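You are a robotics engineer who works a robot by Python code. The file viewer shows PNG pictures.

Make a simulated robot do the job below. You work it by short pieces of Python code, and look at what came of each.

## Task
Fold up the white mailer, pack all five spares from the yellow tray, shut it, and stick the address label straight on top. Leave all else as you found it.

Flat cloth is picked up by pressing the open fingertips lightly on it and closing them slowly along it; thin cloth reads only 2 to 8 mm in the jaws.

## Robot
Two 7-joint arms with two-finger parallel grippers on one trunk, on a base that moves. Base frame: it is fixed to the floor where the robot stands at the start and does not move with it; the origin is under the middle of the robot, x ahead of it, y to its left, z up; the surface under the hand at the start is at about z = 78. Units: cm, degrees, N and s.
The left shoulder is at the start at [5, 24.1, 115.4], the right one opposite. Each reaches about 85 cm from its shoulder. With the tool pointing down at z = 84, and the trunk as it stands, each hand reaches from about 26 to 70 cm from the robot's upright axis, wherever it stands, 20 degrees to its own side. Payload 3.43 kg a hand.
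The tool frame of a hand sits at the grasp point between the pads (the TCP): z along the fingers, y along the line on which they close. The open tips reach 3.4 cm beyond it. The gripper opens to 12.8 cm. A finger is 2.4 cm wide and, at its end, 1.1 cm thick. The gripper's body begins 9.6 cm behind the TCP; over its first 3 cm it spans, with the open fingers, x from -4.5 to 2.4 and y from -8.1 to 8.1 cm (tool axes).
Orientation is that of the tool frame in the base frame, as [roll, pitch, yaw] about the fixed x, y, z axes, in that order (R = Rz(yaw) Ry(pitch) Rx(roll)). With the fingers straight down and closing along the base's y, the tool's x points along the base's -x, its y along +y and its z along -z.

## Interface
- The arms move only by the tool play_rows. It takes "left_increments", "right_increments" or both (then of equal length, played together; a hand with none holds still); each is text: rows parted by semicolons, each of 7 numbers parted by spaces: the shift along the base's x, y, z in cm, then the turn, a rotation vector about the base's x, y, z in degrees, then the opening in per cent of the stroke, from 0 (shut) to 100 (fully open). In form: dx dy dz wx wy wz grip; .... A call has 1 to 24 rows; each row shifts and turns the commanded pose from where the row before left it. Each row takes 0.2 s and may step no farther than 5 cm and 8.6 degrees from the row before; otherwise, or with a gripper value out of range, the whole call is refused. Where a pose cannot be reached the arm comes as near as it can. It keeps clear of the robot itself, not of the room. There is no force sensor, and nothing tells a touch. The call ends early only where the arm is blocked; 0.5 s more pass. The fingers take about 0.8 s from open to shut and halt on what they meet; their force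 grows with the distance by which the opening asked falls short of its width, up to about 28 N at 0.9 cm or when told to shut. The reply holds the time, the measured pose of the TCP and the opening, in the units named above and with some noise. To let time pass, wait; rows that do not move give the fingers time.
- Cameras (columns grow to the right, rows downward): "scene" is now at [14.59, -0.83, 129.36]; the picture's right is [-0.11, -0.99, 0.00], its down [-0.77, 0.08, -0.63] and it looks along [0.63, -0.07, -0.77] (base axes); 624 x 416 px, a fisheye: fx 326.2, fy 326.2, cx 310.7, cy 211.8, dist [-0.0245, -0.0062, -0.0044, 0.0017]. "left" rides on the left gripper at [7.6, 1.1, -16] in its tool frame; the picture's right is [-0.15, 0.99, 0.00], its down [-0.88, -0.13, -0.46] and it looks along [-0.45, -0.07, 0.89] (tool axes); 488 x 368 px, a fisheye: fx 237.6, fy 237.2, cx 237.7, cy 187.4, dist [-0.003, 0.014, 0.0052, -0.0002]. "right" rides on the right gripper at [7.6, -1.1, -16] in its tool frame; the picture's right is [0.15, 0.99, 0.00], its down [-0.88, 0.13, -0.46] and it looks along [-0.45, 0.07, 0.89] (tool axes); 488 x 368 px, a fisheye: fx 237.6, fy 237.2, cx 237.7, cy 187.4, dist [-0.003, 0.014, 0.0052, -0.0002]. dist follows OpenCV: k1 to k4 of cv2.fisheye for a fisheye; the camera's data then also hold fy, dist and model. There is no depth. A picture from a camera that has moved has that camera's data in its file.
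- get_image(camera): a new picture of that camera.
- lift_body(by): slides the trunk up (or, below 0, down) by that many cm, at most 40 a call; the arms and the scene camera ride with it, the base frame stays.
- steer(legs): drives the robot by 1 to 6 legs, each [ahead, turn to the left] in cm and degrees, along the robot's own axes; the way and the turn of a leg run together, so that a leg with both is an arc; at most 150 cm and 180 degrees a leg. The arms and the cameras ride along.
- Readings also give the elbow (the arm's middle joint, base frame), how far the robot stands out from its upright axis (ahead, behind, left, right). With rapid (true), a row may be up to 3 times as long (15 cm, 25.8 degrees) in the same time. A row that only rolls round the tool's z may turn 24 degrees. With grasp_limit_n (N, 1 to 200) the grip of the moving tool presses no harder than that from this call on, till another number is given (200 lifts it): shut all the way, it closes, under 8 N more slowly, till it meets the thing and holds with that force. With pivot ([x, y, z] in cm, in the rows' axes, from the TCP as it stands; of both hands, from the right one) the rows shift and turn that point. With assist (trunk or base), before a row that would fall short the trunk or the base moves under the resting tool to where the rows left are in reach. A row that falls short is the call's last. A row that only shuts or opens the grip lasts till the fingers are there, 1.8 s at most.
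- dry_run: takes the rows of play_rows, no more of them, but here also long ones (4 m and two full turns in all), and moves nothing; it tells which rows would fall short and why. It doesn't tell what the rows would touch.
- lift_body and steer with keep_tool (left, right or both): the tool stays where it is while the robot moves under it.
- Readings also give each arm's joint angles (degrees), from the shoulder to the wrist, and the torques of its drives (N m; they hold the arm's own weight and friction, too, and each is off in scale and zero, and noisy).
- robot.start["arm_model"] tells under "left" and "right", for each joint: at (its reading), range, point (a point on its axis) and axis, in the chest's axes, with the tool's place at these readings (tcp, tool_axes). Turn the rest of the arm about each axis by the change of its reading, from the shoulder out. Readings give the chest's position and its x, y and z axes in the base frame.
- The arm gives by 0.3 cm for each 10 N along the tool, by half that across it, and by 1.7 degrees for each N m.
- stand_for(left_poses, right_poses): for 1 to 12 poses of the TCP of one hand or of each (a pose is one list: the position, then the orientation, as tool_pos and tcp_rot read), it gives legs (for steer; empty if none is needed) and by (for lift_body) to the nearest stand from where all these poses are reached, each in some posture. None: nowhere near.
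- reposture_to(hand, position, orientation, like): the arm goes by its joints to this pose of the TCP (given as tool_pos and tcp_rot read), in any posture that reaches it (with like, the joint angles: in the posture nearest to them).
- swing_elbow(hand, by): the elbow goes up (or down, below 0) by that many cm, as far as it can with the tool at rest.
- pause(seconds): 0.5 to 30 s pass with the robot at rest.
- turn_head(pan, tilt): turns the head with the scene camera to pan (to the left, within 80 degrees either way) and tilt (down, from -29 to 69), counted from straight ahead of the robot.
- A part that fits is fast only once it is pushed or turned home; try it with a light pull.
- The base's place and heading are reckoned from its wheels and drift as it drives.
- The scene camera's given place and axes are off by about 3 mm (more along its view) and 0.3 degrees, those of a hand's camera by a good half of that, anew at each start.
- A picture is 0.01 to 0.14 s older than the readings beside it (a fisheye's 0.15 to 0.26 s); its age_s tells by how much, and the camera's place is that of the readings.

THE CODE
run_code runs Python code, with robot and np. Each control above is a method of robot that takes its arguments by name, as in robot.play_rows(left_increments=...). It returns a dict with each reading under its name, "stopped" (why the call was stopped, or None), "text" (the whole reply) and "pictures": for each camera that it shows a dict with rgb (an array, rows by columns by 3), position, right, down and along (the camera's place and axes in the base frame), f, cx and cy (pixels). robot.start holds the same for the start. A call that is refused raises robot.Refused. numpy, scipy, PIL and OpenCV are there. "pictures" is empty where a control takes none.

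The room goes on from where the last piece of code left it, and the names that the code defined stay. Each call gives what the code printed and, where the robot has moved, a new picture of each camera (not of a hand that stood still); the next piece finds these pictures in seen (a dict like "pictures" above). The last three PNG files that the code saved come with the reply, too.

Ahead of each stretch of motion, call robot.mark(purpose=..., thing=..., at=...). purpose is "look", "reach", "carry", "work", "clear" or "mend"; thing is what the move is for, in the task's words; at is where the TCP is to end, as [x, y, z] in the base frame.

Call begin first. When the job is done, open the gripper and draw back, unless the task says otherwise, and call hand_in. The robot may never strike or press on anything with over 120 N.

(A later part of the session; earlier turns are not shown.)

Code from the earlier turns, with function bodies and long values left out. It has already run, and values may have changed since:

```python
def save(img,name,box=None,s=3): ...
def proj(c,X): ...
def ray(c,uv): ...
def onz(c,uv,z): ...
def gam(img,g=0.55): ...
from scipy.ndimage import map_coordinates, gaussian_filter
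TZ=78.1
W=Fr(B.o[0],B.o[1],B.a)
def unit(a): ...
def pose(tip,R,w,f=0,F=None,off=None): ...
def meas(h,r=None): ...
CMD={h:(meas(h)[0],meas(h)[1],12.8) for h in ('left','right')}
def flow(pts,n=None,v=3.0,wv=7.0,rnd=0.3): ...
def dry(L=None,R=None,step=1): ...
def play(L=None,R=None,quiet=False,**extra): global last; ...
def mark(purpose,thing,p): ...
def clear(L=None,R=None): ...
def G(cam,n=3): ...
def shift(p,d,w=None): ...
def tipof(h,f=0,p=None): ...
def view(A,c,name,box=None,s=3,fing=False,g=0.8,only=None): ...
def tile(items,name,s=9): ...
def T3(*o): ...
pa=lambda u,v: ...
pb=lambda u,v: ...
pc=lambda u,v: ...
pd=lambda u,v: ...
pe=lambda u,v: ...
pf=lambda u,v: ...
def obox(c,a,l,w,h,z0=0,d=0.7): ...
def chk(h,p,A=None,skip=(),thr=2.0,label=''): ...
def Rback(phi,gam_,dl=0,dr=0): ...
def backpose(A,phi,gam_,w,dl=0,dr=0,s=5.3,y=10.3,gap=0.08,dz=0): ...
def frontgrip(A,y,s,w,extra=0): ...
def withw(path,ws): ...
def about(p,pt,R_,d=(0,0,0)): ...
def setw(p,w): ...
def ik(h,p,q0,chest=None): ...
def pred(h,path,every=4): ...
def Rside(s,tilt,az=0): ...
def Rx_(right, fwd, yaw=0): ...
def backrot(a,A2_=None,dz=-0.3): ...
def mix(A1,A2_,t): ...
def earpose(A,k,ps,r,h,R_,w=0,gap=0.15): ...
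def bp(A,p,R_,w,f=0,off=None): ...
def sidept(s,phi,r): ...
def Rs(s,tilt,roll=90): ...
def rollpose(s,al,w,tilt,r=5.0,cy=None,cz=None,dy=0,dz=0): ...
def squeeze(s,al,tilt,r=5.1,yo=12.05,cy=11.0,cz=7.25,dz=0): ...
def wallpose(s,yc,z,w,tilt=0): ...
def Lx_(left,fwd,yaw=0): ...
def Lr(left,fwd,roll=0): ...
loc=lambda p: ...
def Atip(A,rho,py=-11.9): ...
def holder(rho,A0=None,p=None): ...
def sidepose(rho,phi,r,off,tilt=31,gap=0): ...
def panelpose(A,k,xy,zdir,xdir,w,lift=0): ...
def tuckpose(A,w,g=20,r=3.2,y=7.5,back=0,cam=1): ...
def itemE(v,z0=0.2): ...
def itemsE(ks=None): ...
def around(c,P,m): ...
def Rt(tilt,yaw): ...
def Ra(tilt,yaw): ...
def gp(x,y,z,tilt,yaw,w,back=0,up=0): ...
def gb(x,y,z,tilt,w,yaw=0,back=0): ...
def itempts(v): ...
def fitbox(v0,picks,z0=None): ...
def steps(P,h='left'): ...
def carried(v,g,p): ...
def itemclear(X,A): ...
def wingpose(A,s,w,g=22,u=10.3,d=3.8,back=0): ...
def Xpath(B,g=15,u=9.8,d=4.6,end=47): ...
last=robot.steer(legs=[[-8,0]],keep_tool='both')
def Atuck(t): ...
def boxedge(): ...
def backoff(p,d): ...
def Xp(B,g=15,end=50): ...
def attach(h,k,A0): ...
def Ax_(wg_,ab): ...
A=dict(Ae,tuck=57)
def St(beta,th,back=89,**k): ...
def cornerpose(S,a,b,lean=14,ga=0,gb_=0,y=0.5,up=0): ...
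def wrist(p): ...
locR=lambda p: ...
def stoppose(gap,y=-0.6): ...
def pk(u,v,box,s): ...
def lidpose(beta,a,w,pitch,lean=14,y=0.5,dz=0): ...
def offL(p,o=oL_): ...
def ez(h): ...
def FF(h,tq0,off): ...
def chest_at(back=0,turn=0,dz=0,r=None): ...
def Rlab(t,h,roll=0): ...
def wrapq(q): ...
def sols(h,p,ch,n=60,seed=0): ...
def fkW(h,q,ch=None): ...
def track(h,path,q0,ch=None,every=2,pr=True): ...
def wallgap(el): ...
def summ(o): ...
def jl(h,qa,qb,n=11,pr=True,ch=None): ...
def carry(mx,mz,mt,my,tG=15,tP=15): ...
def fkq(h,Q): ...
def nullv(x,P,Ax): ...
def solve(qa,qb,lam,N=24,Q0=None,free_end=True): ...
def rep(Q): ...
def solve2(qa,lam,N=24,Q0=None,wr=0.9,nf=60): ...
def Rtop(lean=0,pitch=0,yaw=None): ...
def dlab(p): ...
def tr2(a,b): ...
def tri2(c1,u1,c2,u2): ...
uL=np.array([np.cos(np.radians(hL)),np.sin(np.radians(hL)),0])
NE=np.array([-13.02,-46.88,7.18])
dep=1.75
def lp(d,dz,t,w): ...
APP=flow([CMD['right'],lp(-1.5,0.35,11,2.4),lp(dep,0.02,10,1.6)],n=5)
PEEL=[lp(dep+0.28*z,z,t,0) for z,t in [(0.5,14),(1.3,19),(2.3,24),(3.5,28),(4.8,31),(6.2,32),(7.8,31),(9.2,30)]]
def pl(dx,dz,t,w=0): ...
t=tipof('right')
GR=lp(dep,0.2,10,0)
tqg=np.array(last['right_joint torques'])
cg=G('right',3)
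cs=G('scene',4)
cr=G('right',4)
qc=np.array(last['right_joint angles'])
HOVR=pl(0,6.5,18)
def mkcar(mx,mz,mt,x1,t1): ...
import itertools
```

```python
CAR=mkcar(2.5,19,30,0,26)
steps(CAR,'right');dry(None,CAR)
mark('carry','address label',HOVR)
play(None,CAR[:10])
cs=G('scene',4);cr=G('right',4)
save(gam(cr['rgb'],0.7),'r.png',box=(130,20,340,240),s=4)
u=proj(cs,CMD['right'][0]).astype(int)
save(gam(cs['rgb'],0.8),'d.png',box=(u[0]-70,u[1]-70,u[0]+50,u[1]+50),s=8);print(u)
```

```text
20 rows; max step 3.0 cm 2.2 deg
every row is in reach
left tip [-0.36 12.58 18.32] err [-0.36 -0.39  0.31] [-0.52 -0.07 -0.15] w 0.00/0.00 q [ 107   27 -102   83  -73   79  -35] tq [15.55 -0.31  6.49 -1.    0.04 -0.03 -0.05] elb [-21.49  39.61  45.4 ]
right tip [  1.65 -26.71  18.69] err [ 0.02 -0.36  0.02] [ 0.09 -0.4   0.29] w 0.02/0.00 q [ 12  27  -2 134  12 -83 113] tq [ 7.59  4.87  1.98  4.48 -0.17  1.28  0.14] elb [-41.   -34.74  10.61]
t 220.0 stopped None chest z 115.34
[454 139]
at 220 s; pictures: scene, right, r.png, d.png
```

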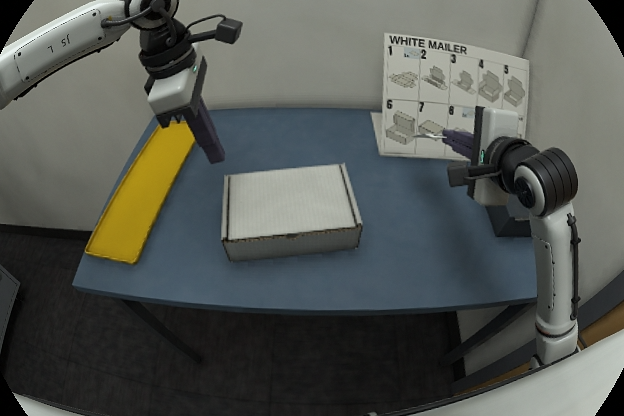

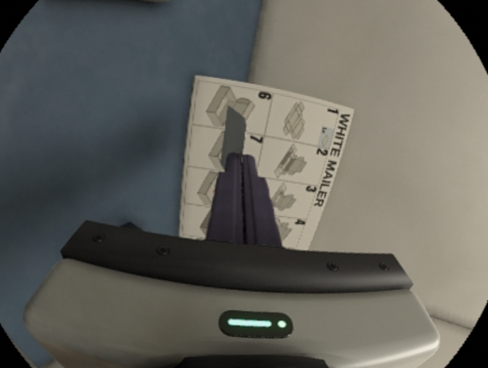

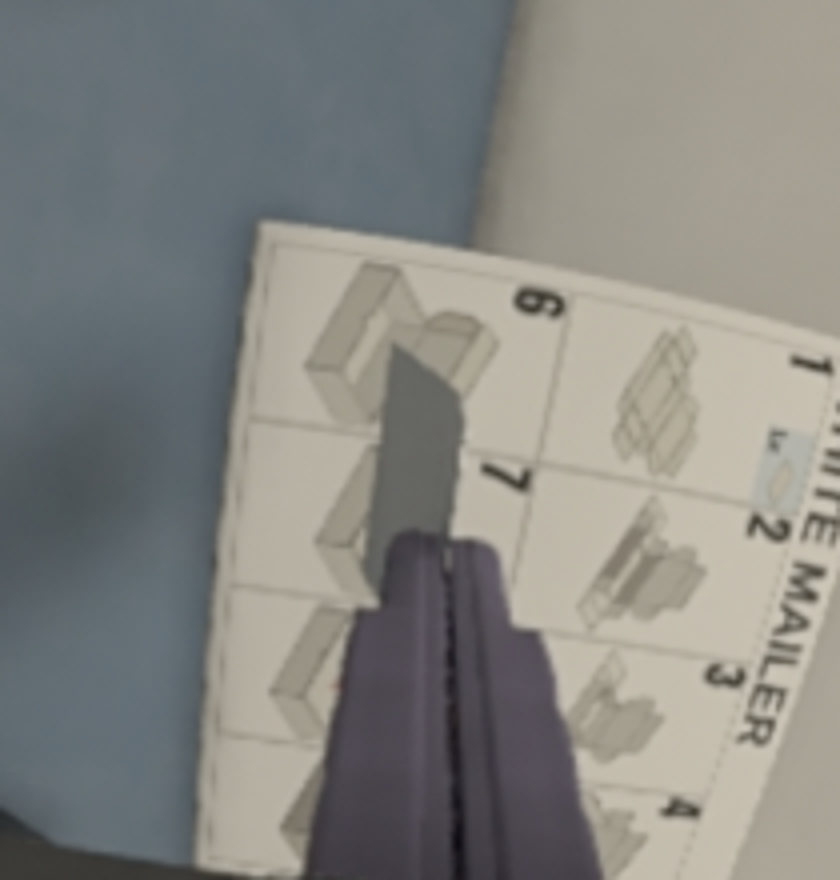

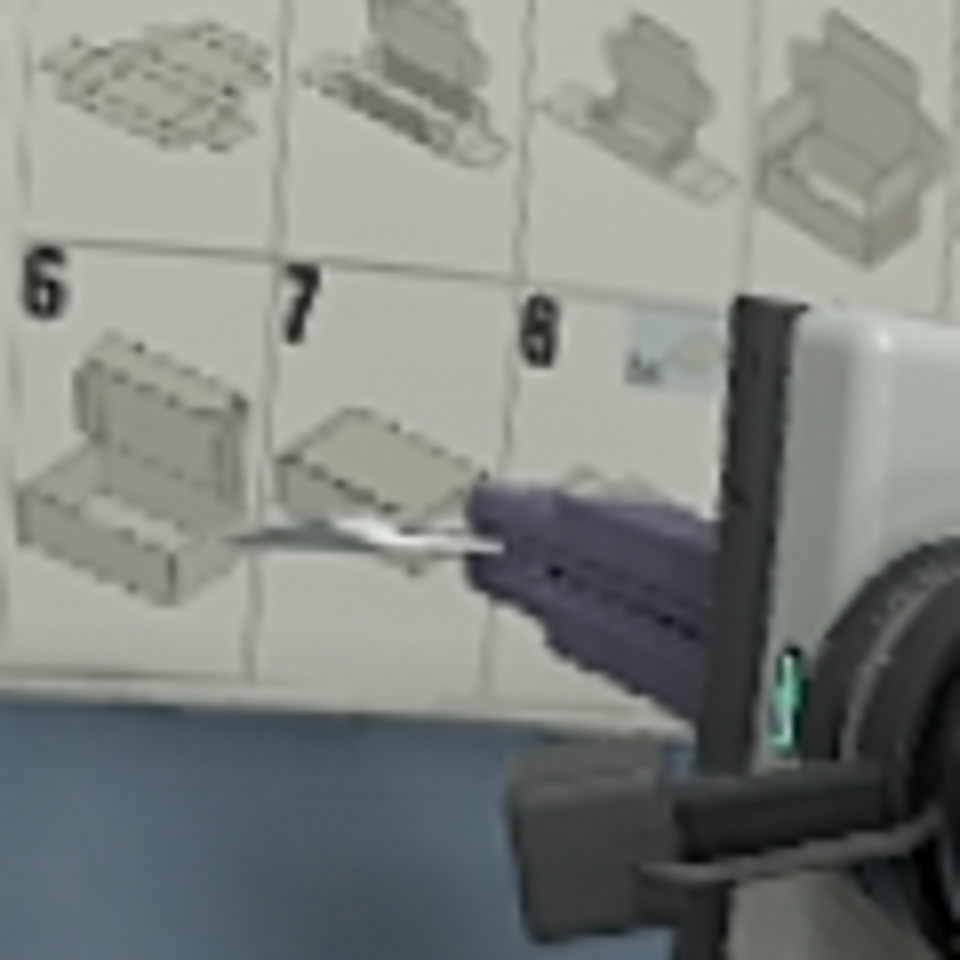

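```python
p1,p2=tri2(cs,pk(225,540,(384,69),8),cr,pk(394,342,(130,20),4));m=meas('right')
def intool(p): return np.round(m[1].T@(W.w(p)-m[0])-[0,0,3.4],2)
print(np.round(p1,2),np.round(p2,2),intool(p1),intool(p2))
# far corners on the plane 9.7 cm ahead of the tips
for nm,uv in (('FL',(394,342)),('FR',(362,590))):
    d=m[1].T@ray(cr,pk(*uv,(130,20),4));o_=m[1].T@(np.array(cr['position'])-m[0]);s=(3.4+9.6-o_[2])/d[2];print(nm,np.round(o_+s*d-[0,0,3.4],2))
cl=G('left',4)
Sx_=St(0,90)
view(Sx_,cs,'s.png',box=(210,150,380,275),s=6,only=['spL','spR','lid','front'])
view(Sx_,cl,'l.png',box=(150,0,330,180),s=5,only=['spL','spR','lid','front'])
```

```text
[  9.01 -23.52  12.8 ] [  8.9  -23.35  12.54] [ 3.69 -1.72  9.08] [ 3.85 -2.01  9.09]
FL [ 3.79 -2.02  9.6 ]
FR [-4.48 -2.    9.6 ]
at 220 s; pictures: s.png, l.png
```

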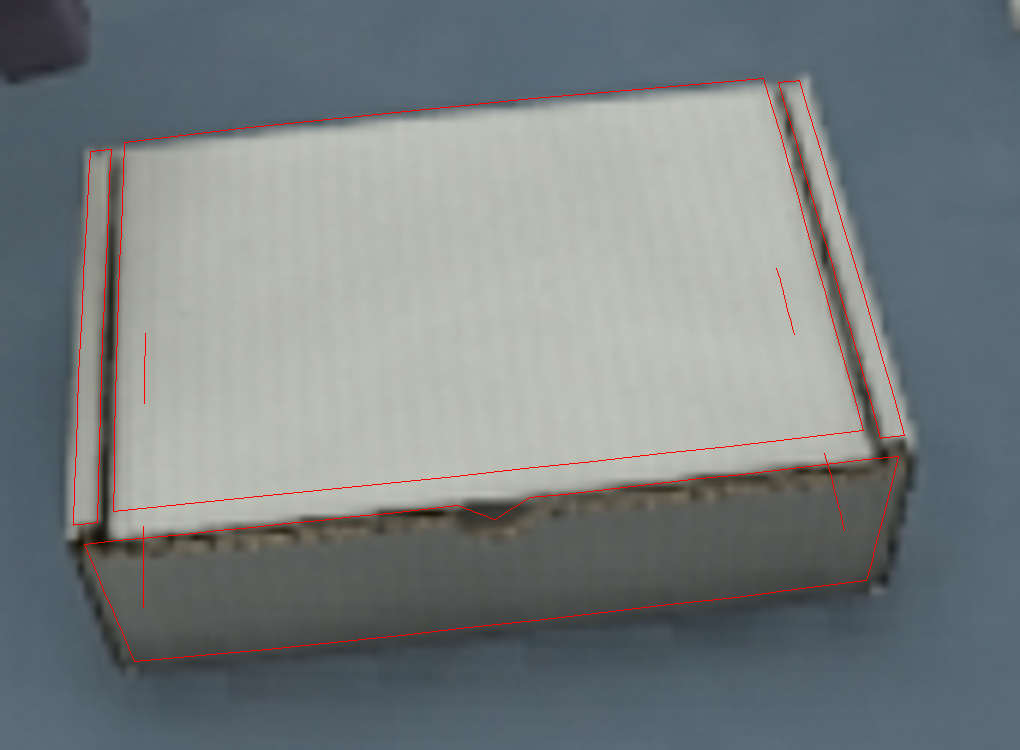

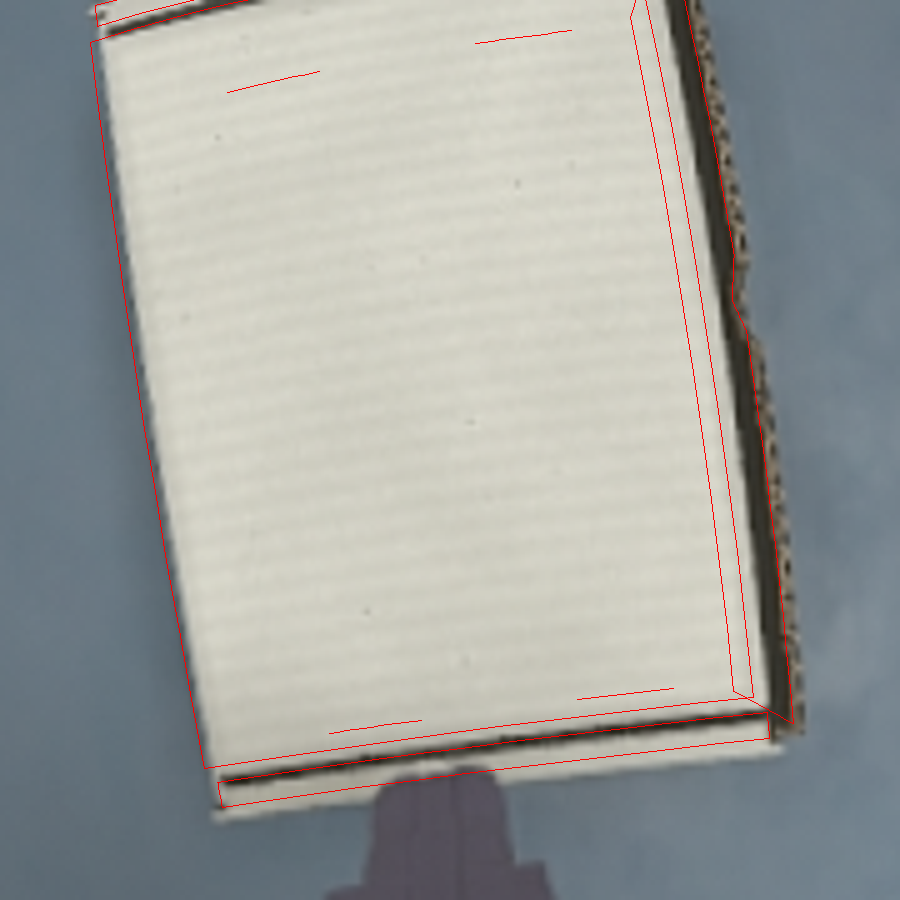

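```python
def onl(c,uv,z=7.35): return W.l(onz(c,np.array(uv,float),TZ+z))
def linefit(c,a,b,kind='l',z=7.35,n=14,rng=0.7,t0=0.08,t1=0.92):
    """a,b W points; search across for dark line ('l') or strongest edge ('e'); returns W points"""
    g=np.asarray(c['rgb']).astype(float).mean(2);a=np.array(a,float);b=np.array(b,float);d=unit(b-a);nn=np.array([-d[1],d[0]]);out=[]
    ts=np.arange(-rng,rng+1e-6,0.02);ls=np.linspace(-0.4,0.4,7)
    for t in np.linspace(t0,t1,n):
        q=a+(b-a)*t;P_=q+ts[:,None,None]*nn+ls[None,:,None]*d
        uv=proj(c,W.w(np.c_[P_.reshape(-1,2),np.full(P_.size//2,z)]))
        if uv.min()<1 or uv[:,0].max()>g.shape[1]-2 or uv[:,1].max()>g.shape[0]-2: continue
        pr=gaussian_filter(map_coordinates(g,[uv[:,1],uv[:,0]],order=1).reshape(len(ts),-1).mean(1),2.5)
        j=np.argmin(pr) if kind=='l' else np.argmax(np.abs(np.gradient(pr)))
        if 2<j<len(ts)-3: out.append(q+ts[j]*nn)
    out=np.array(out)
    if len(out)<4: return None
    s=(out-a)@d;o_=(out-a)@nn;k=np.ones(len(s),bool)
    for _ in range(3):
        pf=np.polyfit(s[k],o_[k],1);r_=o_-np.polyval(pf,s);k=np.abs(r_)<max(0.04,2.5*np.median(np.abs(r_)))
    mid=a+d*np.linalg.norm(b-a)/2+nn*np.polyval(pf,np.linalg.norm(b-a)/2)
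    return np.round(mid,2),round(np.degrees(np.arctan2(d[1],d[0])+np.arctan(pf[0])),2),int(k.sum()),round(float(np.std(r_[k])),3)
def boxlines(c):
    print(' left gap ',linefit(c,(-7.6,12.6),(7,13.05),'l',7.3))
    print(' right gap',linefit(c,(-7,-9.1),(7.6,-8.65),'l',7.3))
    print(' back edge',linefit(c,(8,-8),(7.4,12),'e',7.4))
    print(' front edge',linefit(c,(-7.0,-8),(-7.6,12),'e',7.3,rng=0.5))
print('scene');boxlines(cs);print('left');boxlines(cl)
```

```text
scene
 left gap  (array([-0.3 , 12.82]), np.float64(2.1), 14, 0.025)
 right gap (array([ 0.3 , -8.99]), np.float64(1.37), 14, 0.024)
 back edge (array([7.39, 1.99]), np.float64(91.9), 13, 0.094)
 front edge (array([-7.73,  1.99]), np.float64(91.74), 14, 0.012)
left
 left gap  (array([-0.31, 13.03]), np.float64(1.69), 14, 0.009)
 right gap None
 back edge (array([7.55, 2.  ]), np.float64(91.37), 14, 0.014)
 front edge (array([-7.41,  2.  ]), np.float64(91.54), 13, 0.013)
at 220 s; pictures: none, as the robot has not moved
```

```python
A.update(dx=-0.15,dy=2.0,yaw=1.6)
yB=1.6;uB=np.array([np.cos(np.radians(yB)),np.sin(np.radians(yB)),0]);vB=np.array([-uB[1],uB[0],0])
LC=np.array([0.0,2.0,7.3])-2.0*vB
oRR=np.array([0.05,0.3,0.0]);hcorr=-0.25
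def pl(x,dz,t,w=0,y=0): return pose(LC+uB*x+vB*y+[0,0,dz]+oRR,Rlab(t,yB+hcorr),w)
HOVR=pl(-2.9,6.0,16)
CAR2=flow([CMD['right'],pose([2.3,-19,19],Rlab(29,-3),0),pose([-0.3,-7.5,17.5],Rlab(23,0),0),pl(-2.6,7.4,17),HOVR],n=11)
steps(CAR2,'right')
o=track('right',CAR2+[pl(-3,4.4,15),pl(-3.7,1.45,14),pl(-8,2.5,14),pl(-12,3,14)],last['right_joint angles'],every=2)
print('far z',np.round([W.l(p[0]+p[1]@[0,-2,13])[2] for p in CAR2],1))
clear(None,CAR2);dry(None,CAR2)
mark('carry','address label',HOVR)
play(None,CAR2)
cs=G('scene',4);cr=G('right',4);cl=G('left',4)
save(gam(cr['rgb'],0.8),'r.png',s=2)
save(gam(cl['rgb'],1.0),'l.png',box=(150,0,350,180),s=5)
save(gam(cs['rgb'],1.0),'s.png',box=(210,130,390,280),s=6)
```

```text
11 rows; max step 2.9 cm 2.1 deg
0 [ 14  25  -6 134   9 -85 114] elb [-39.9 -33.6  10.4] m 10 e 0.000 tip [  1.8 -24.7  18.7]
2 [ 18  19 -17 133   0 -88 117] elb [-37.7 -30.4   9.9] m 11 e 0.000 tip [  2.1 -18.9  18.9]
4 [ 17  15 -27 134 -12 -86 120] elb [-38.4 -27.6   8.8] m 10 e 0.000 tip [  1.  -13.2  18.2]
6 [ 15  10 -37 132 -24 -83 124] elb [-39.5 -24.8   7.9] m 12 e 0.000 tip [-0.3 -7.6 17.4]
8 [ 11   6 -47 127 -37 -77 131] elb [-41.6 -22.7   7.1] m 17 e 0.000 tip [-1.8 -2.2 15.6]
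10 [  8   6 -51 122 -45 -72 138] elb [-43.5 -22.5   6.7] m 22 e 0.000 tip [-2.8  0.2 13.3]
12 [  3  10 -53 117 -53 -64 148] elb [-45.9 -24.3   6.5] m 24 e 0.000 tip [-3.6  0.2  8.8]
14 [ -7  12 -61 128 -64 -70 148] elb [-51.5 -25.6   6.7] m 16 e 0.000 tip [-11.9  -0.   10.3]
far z [12.3 12.4 12.5 12.4 12.2 12.1 11.8 11.2 10.6  9.8  8.7]
hand-hand [22.7 20.4 18.4 17.4 16.8 15.4 14.4 14.3 12.9 10.7 11.1] body over table L 29.5 R 10.3
every row is in reach
left tip [-0.36 12.58 18.32] err [-0.36 -0.39  0.31] [-0.52 -0.07 -0.15] w 0.00/0.00 q [ 107   27 -102   83  -73   79  -35] tq [15.8  -0.73  6.19 -0.47  0.02 -0.02 -0.03] elb [-21.49  39.61  45.4 ]
right tip [-2.97  0.07 13.16] err [-0.17 -0.19 -0.15] [ 0.2  -0.09  0.53] w 0.01/0.00 q [  7   6 -51 123 -45 -71 138] tq [ 5.82 -5.31  1.05  6.91 -0.53  0.84  0.13] elb [-43.73 -22.39   6.63]
t 222.7 stopped None chest z 115.39
at 223 s; pictures: scene, right, r.png, l.png, s.png
```

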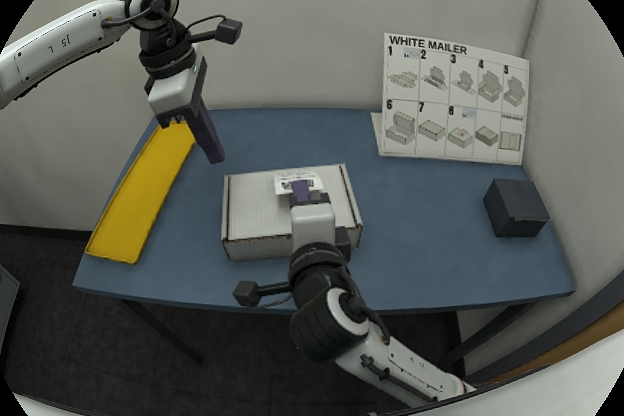

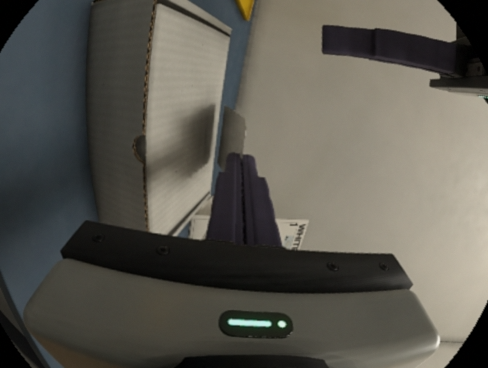

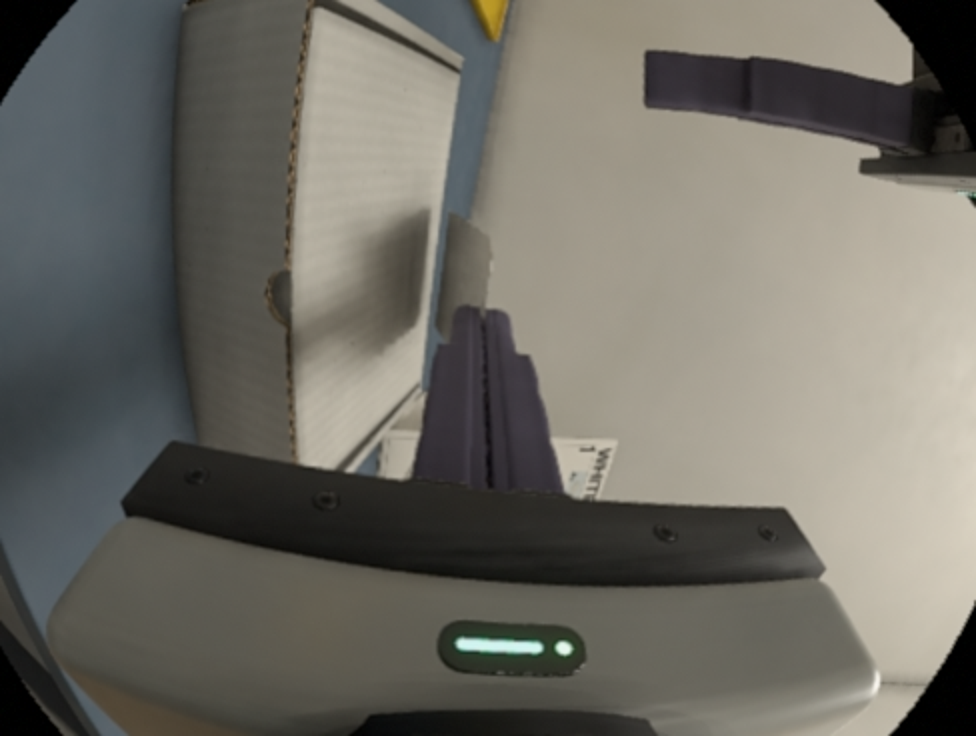

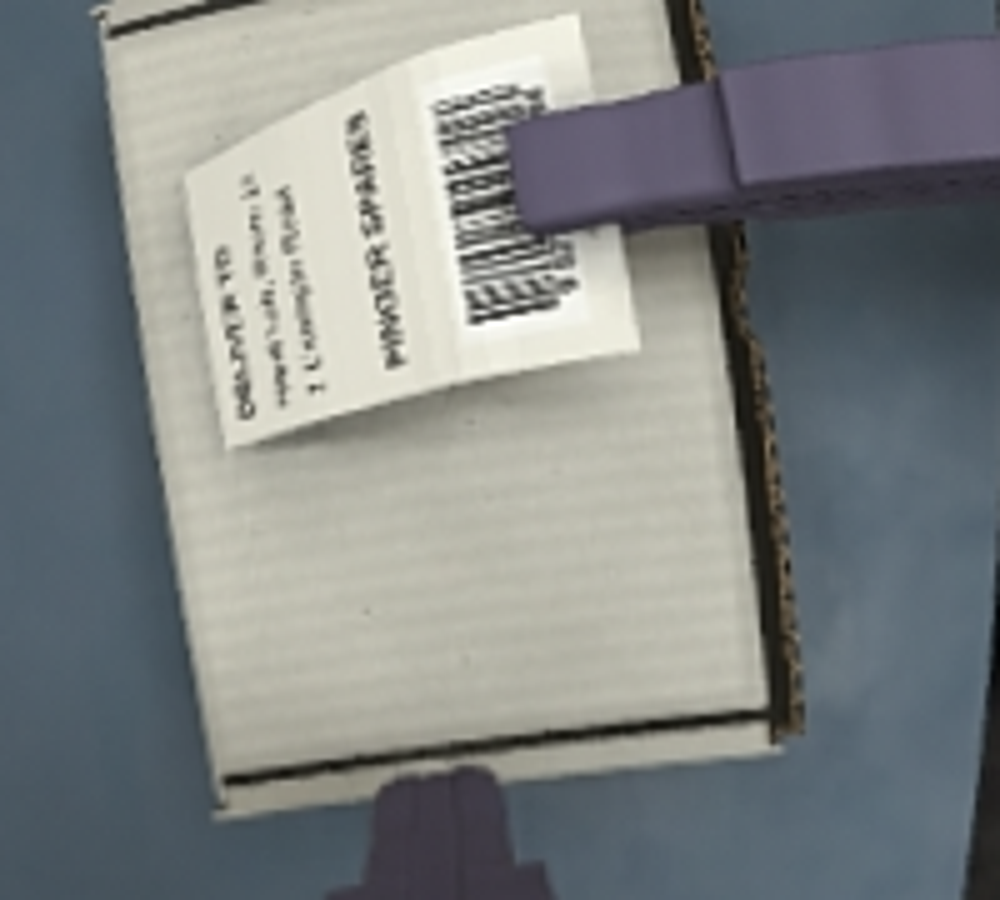

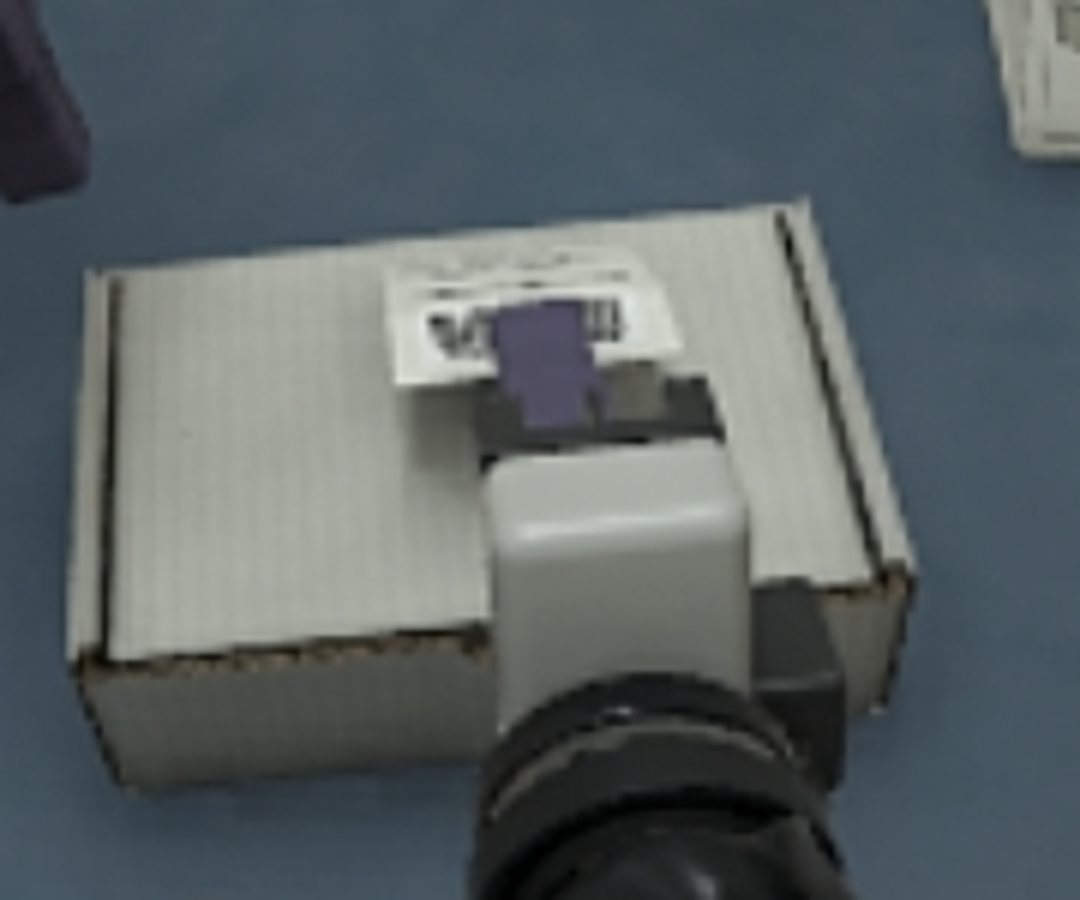

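```python
bl=(150,0)
NLp=tri2(cl,pk(640,350,bl,5),cs,pk(395,386,(210,130),6));NRp=tri2(cl,pk(577,13,bl,5),cs,pk(685,355,(210,130),6))
FLp=tri2(cl,pk(228,448,bl,5),cr,pk(450,212,(0,0),2));FRp=tri2(cl,pk(184,175,bl,5),cr,pk(436,336,(0,0),2))
for nm,p in (('NL',NLp),('NR',NRp),('FL',FLp),('FR',FRp)): print(nm,np.round(p[0],2),np.round(p[1],2))
def hd(a,b): return np.degrees(np.arctan2(b[1]-a[1],b[0]-a[0]))
for z in (13.6,):
    a=onl(cl,pk(577,13,bl,5),z);b=onl(cl,pk(640,350,bl,5),z);print('near',np.round(a,2),np.round(b,2),hd(a,b)-90,np.linalg.norm(a-b))
    print(linefit(cl,a[:2],b[:2],'e',z,rng=0.3,n=20))
for z in (8.5,8.9):
    a=onl(cl,pk(184,175,bl,5),z);b=onl(cl,pk(228,448,bl,5),z);print('far',np.round(a,2),np.round(b,2),hd(a,b)-90,np.linalg.norm(a-b))
    print(linefit(cl,a[:2],b[:2],'e',z,rng=0.3))
boxlines(cl)
m=meas('right');Rl=W.R.T@m[1];print('tool x',Rl[:,0],'heading',hd([0,0],Rl[:,2]))
```

```text
NL [-4.69  4.02 13.48] [-4.64  3.79 13.51]
NR [-4.38 -3.71 13.44] [-4.34 -3.86 13.51]
FL [5.28 4.41 8.55] [5.25 4.09 8.58]
FR [ 5.59 -3.14  8.48] [ 5.34 -3.96  8.71]
near [-4.37 -3.64 13.6 ] [-4.67  4.04 13.6 ] 2.26922094894104 7.689866182006998
(array([-4.53,  0.2 ]), np.float64(92.41), 14, 0.008)
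far [ 5.59 -3.14  8.5 ] [5.29 4.41 8.5 ] 2.2268964276927363 7.551135829154176
(array([5.48, 0.64]), np.float64(91.64), 14, 0.012)
far [ 5.48 -2.99  8.9 ] [5.19 4.46 8.9 ] 2.226896427692779 7.449450362372159
(array([5.38, 0.74]), np.float64(91.63), 14, 0.012)
 left gap  (array([-0.31, 13.02]), np.float64(1.7), 14, 0.01)
 right gap None
 back edge (array([7.53, 1.99]), np.float64(91.35), 14, 0.016)
 front edge (array([-7.4,  2. ]), np.float64(91.55), 11, 0.019)
tool x [-0.03  1.    0.  ] heading 1.9384597632267542
at 223 s; pictures: none, as the robot has not moved
```

```python
oRR=np.array([0.15,0.2,0.1]);hcorr=-0.95
LAY=[pl(-2.72,5.3,16),pl(-2.68,4.6,16.5),pl(-3.15,3.5,17),pl(-3.5,2.5,17.5),pl(-3.68,1.8,18),pl(-3.72,1.55,18)]
oLL=np.array([0.33,0.35,-0.3])
def pr_(x,y,dz,w): return pose(LC+uB*x+vB*y+[0,0,dz]+oLL,Rtop(0,0,yB),w)
Lp=flow([CMD['left'],pr_(2.2,5,7.5,1.2),pr_(2.9,0,2.6,1.7)],n=7)
clear(Lp,LAY);steps(Lp);steps(LAY,'right')
pred('left',Lp+[pr_(2.9,0,-0.5,1.7)],every=7)
for p in LAY[-2:]: chk('right',p,St(0,90),thr=3)
dry(Lp,LAY)
mark('carry','address label',LAY[-1])
play(Lp,LAY)
cs=G('scene',4);cr=G('right',4);cl=G('left',4)
save(gam(cr['rgb'],0.8),'r.png',box=(150,40,330,220),s=5)
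save(gam(cl['rgb'],1.0),'l.png',s=2)
save(gam(cs['rgb'],1.0),'s.png',box=(210,130,390,280),s=6)
```

```text
hand-hand [10.   8.   6.6  5.5  4.7  4.4  4.5] body over table L 21.6 R 6.4
7 rows; max step 2.7 cm 2.6 deg
6 rows; max step 1.2 cm 0.7 deg
left 0 [ 106   23 -103   78  -73   80  -35] elbow [-20.7  37.8  45.1] 0.00
left 7 [  92  -10 -107   38  -75   81  -42] elbow [-18.6  20.5  37.8] 0.00
 f: lid 0.9 tuck 1.4 front 1.7 | b: 
 f: lid 0.6 tuck 1.1 front 1.4 | b: 
every row is in reach
left tip [3.12 0.25 9.72] err [-0.18 -0.17  0.12] [-0.09 -0.3  -0.12] w 1.67/1.70 q [  95   -8 -105   41  -74   83  -41] tq [18.49  0.93  4.24 -0.6   0.01  0.15 -0.03] elb [-18.5   20.99  39.46]
right tip [-3.69 -0.31  8.84] err [-0.18 -0.41 -0.13] [ 0.   -0.3   0.03] w 0.02/0.00 q [  4   8 -52 119 -48 -68 143] tq [ 5.3  -5.68  0.53  7.45 -0.46  0.83  0.15] elb [-45.35 -23.54   6.44]
t 224.7 stopped None chest z 115.39
at 225 s; pictures: scene, right, left, r.png, l.png, s.png
```

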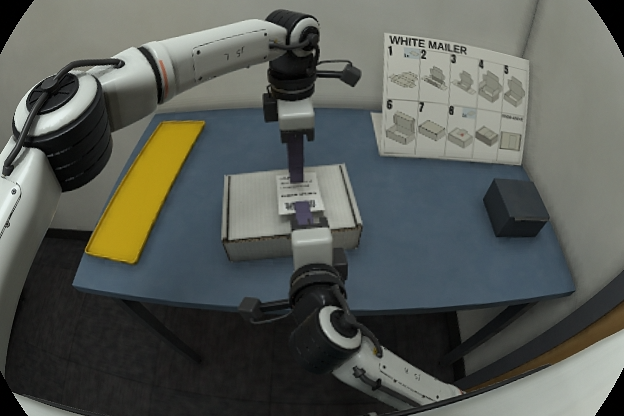

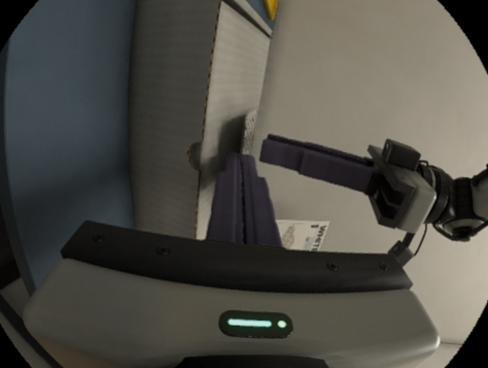

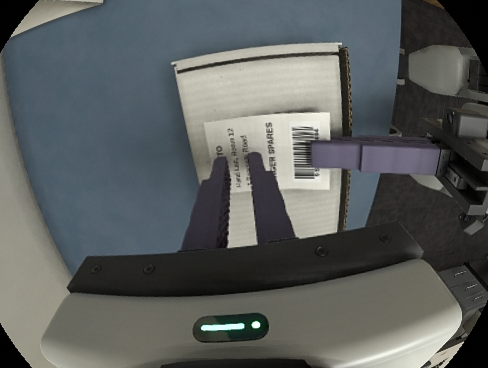

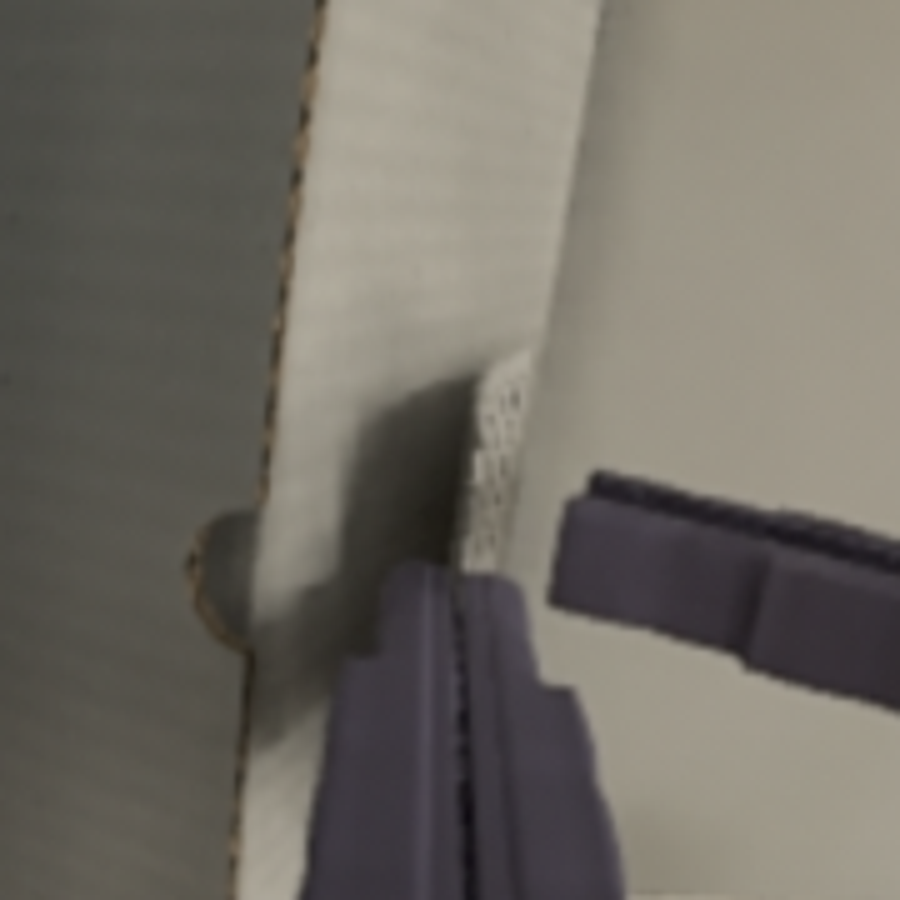

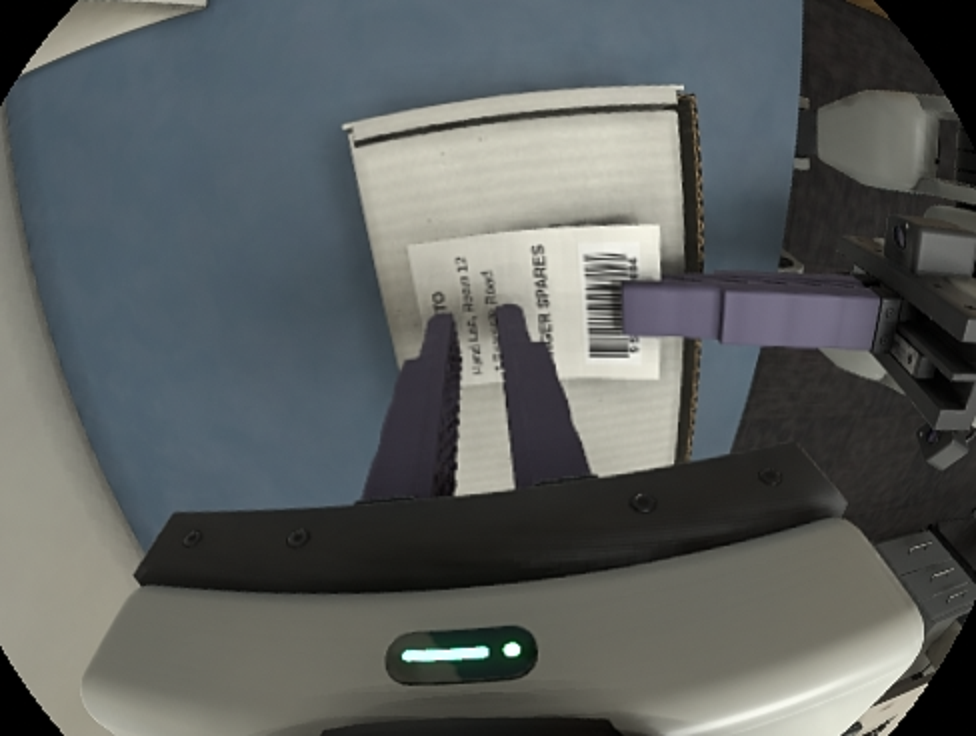

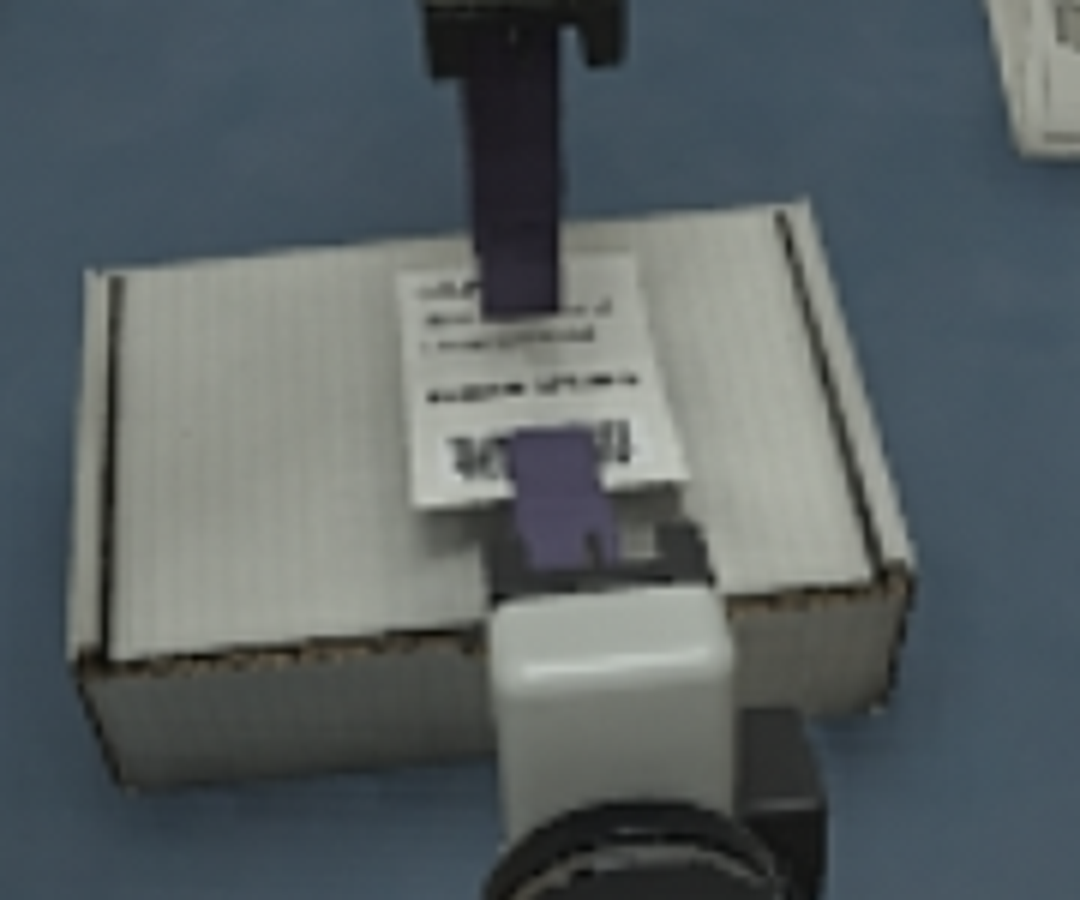

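```python
for nm,c in (('left',cl),('scene',cs)):
    print(nm)
    print(' label right edge far half',linefit(c,(0.5,-3.85),(5.7,-3.7),'e',7.35,rng=0.6,n=10))
    print(' label left edge far half',linefit(c,(0.5,3.85),(5.7,4.0),'e',7.35,rng=0.6,n=10))
    print(' label far edge',linefit(c,(5.9,-3.6),(5.7,3.9 if nm=='scene' else 0.5),'e',7.35,rng=0.6,n=12))
    print(' label near edge',linefit(c,(-5.3,-4),(-5.5,3.6),'e',9.35,rng=0.5,n=24,t0=0.03,t1=0.97))
    print(' right gap',linefit(c,(-7,-9.1),(7.6,-8.65),'l',7.3))
    print(' back edge',linefit(c,(8,-8),(7.7,2),'e',7.4))
for nm,uv,z in (('FR',(407,244),7.35),('NR',(659,224),9.35),('NL',(658,379),9.35),('Lmid',(480,384),7.35),('Rmid',(480,235),7.35)):
    print(nm,np.round(onl(cl,pk(*uv,(0,0),2),z),2))
save(gam(cl['rgb'],1.3),'l.png',box=(170,35,360,205),s=5)
```

```text
left
 label right edge far half (array([ 3.1 , -3.61]), np.float64(0.78), 10, 0.006)
 label left edge far half (array([3.11, 3.75]), np.float64(-1.23), 10, 0.274)
 label far edge (array([ 5.77, -1.55]), np.float64(102.25), 12, 0.215)
 label near edge (array([-5.23, -0.2 ]), np.float64(91.06), 18, 0.009)
 right gap (array([ 0.3 , -8.85]), np.float64(1.55), 14, 0.006)
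 back edge (array([ 7.66, -3.01]), np.float64(91.52), 14, 0.008)
scene
 label right edge far half (array([ 3.1 , -3.81]), np.float64(1.69), 7, 0.021)
 label left edge far half (array([3.1 , 3.81]), np.float64(0.22), 10, 0.043)
 label far edge (array([5.66, 0.15]), np.float64(100.83), 11, 0.146)
 label near edge (array([-5.34, -0.2 ]), np.float64(91.64), 24, 0.095)
 right gap (array([ 0.3 , -8.99]), np.float64(1.41), 14, 0.018)
 back edge (array([ 7.54, -3.01]), np.float64(91.43), 13, 0.155)
FR [ 5.99 -3.66  7.35]
NR [-5.14 -3.83  9.35]
NL [-5.26  3.73  9.35]
Lmid [3.52 3.99 7.35]
Rmid [ 2.61 -3.63  7.35]
at 225 s; pictures: l.png
```

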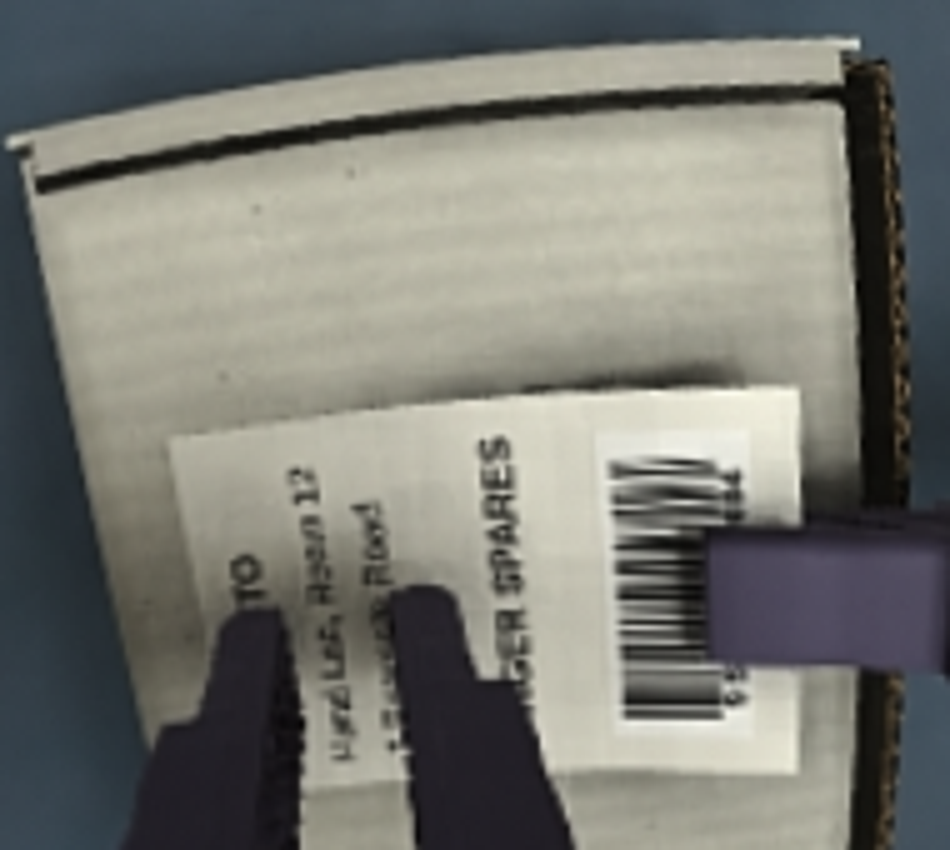

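```python
oLL=np.array([0.18,0.17,-0.12])
tqL0=np.array(last['left_joint torques'])
PRS=pr_(2.9,0,-0.55,1.7)
mark('work','address label',PRS)
play([pr_(2.9,0,1.0,1.7),pr_(2.9,0,0.1,1.7),PRS,PRS,PRS],None)
print('F',FF('left',tqL0,[0,0,3.4]))
c1=G('left',3)
OP=pl(-3.72,1.75,18,1.0)
OUT=[pl(-3.72,1.6,18,1.0),pl(-3.72,1.7,18,1.0),OP,OP,pl(-4.5,1.8,17,1.0),pl(-6.0,1.85,16,1.0),pl(-8.5,2.0,15,1.0)]
for p in OUT[2:]: chk('right',p,St(0,90),thr=1.5)
mark('clear','address label',OUT[-1])
play(None,OUT)
cs=G('scene',4);cr=G('right',4);cl=G('left',4)
save(gam(cr['rgb'],0.8),'r.png',box=(150,40,330,220),s=5)
save(gam(cl['rgb'],1.3),'l.png',box=(150,25,400,225),s=4)
save(gam(cs['rgb'],1.0),'s.png',box=(210,130,390,280),s=6)
```

```text
left tip [ 2.9  -0.05  7.52] err [-0.25 -0.29  0.89] [-0.19 -0.21 -0.02] w 1.74/1.70 q [  93   -9 -106   40  -75   81  -41] tq [ 9.95 -0.73  1.24 -0.41 -0.28 -0.2  -0.03] elb [-18.62  20.77  38.29]
right tip [-3.6  -0.24  8.76] err [-0.09 -0.34 -0.18] [-0.1   0.2   0.23] w 0.02/0.00 q [  4   8 -52 119 -48 -68 143] tq [ 7.34 -6.87  0.54 10.07 -1.08  1.53  0.15] elb [-45.35 -23.54   6.44]
t 225.8 stopped None chest z 115.26
F [  1.7  -0.6 -16.9]
 f: lid 0.4 tuck 0.8 front 1.1 | b: 
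 f: lid 0.4 tuck 0.8 front 1.1 | b: 
 f: lid 0.4 front 0.9 tuck 1.0 | b: 
 f: lid 0.4 tuck 0.7 front 1.0 | b: 
 f: front 0.7 | b: 
left tip [ 2.92 -0.06  7.47] err [-0.27 -0.31  0.84] [-0.08 -0.8  -0.02] w 1.66/1.70 q [  93   -9 -106   41  -76   81  -40] tq [11.16 -0.2   1.96 -0.89 -0.15 -0.42 -0.08] elb [-18.71  20.92  38.54]
right tip [-8.52 -0.36  9.28] err [-0.23 -0.32 -0.13] [ 0.   -0.2   0.03] w 1.01/1.00 q [ 14  19 -71 123 -52 -83 158] tq [ 4.7  -3.44  1.08  6.26 -0.8   0.55  0.22] elb [-41.14 -29.14   8.17]
t 229.2 stopped None chest z 115.3
at 229 s; pictures: scene, right, left, r.png, l.png, s.png
```

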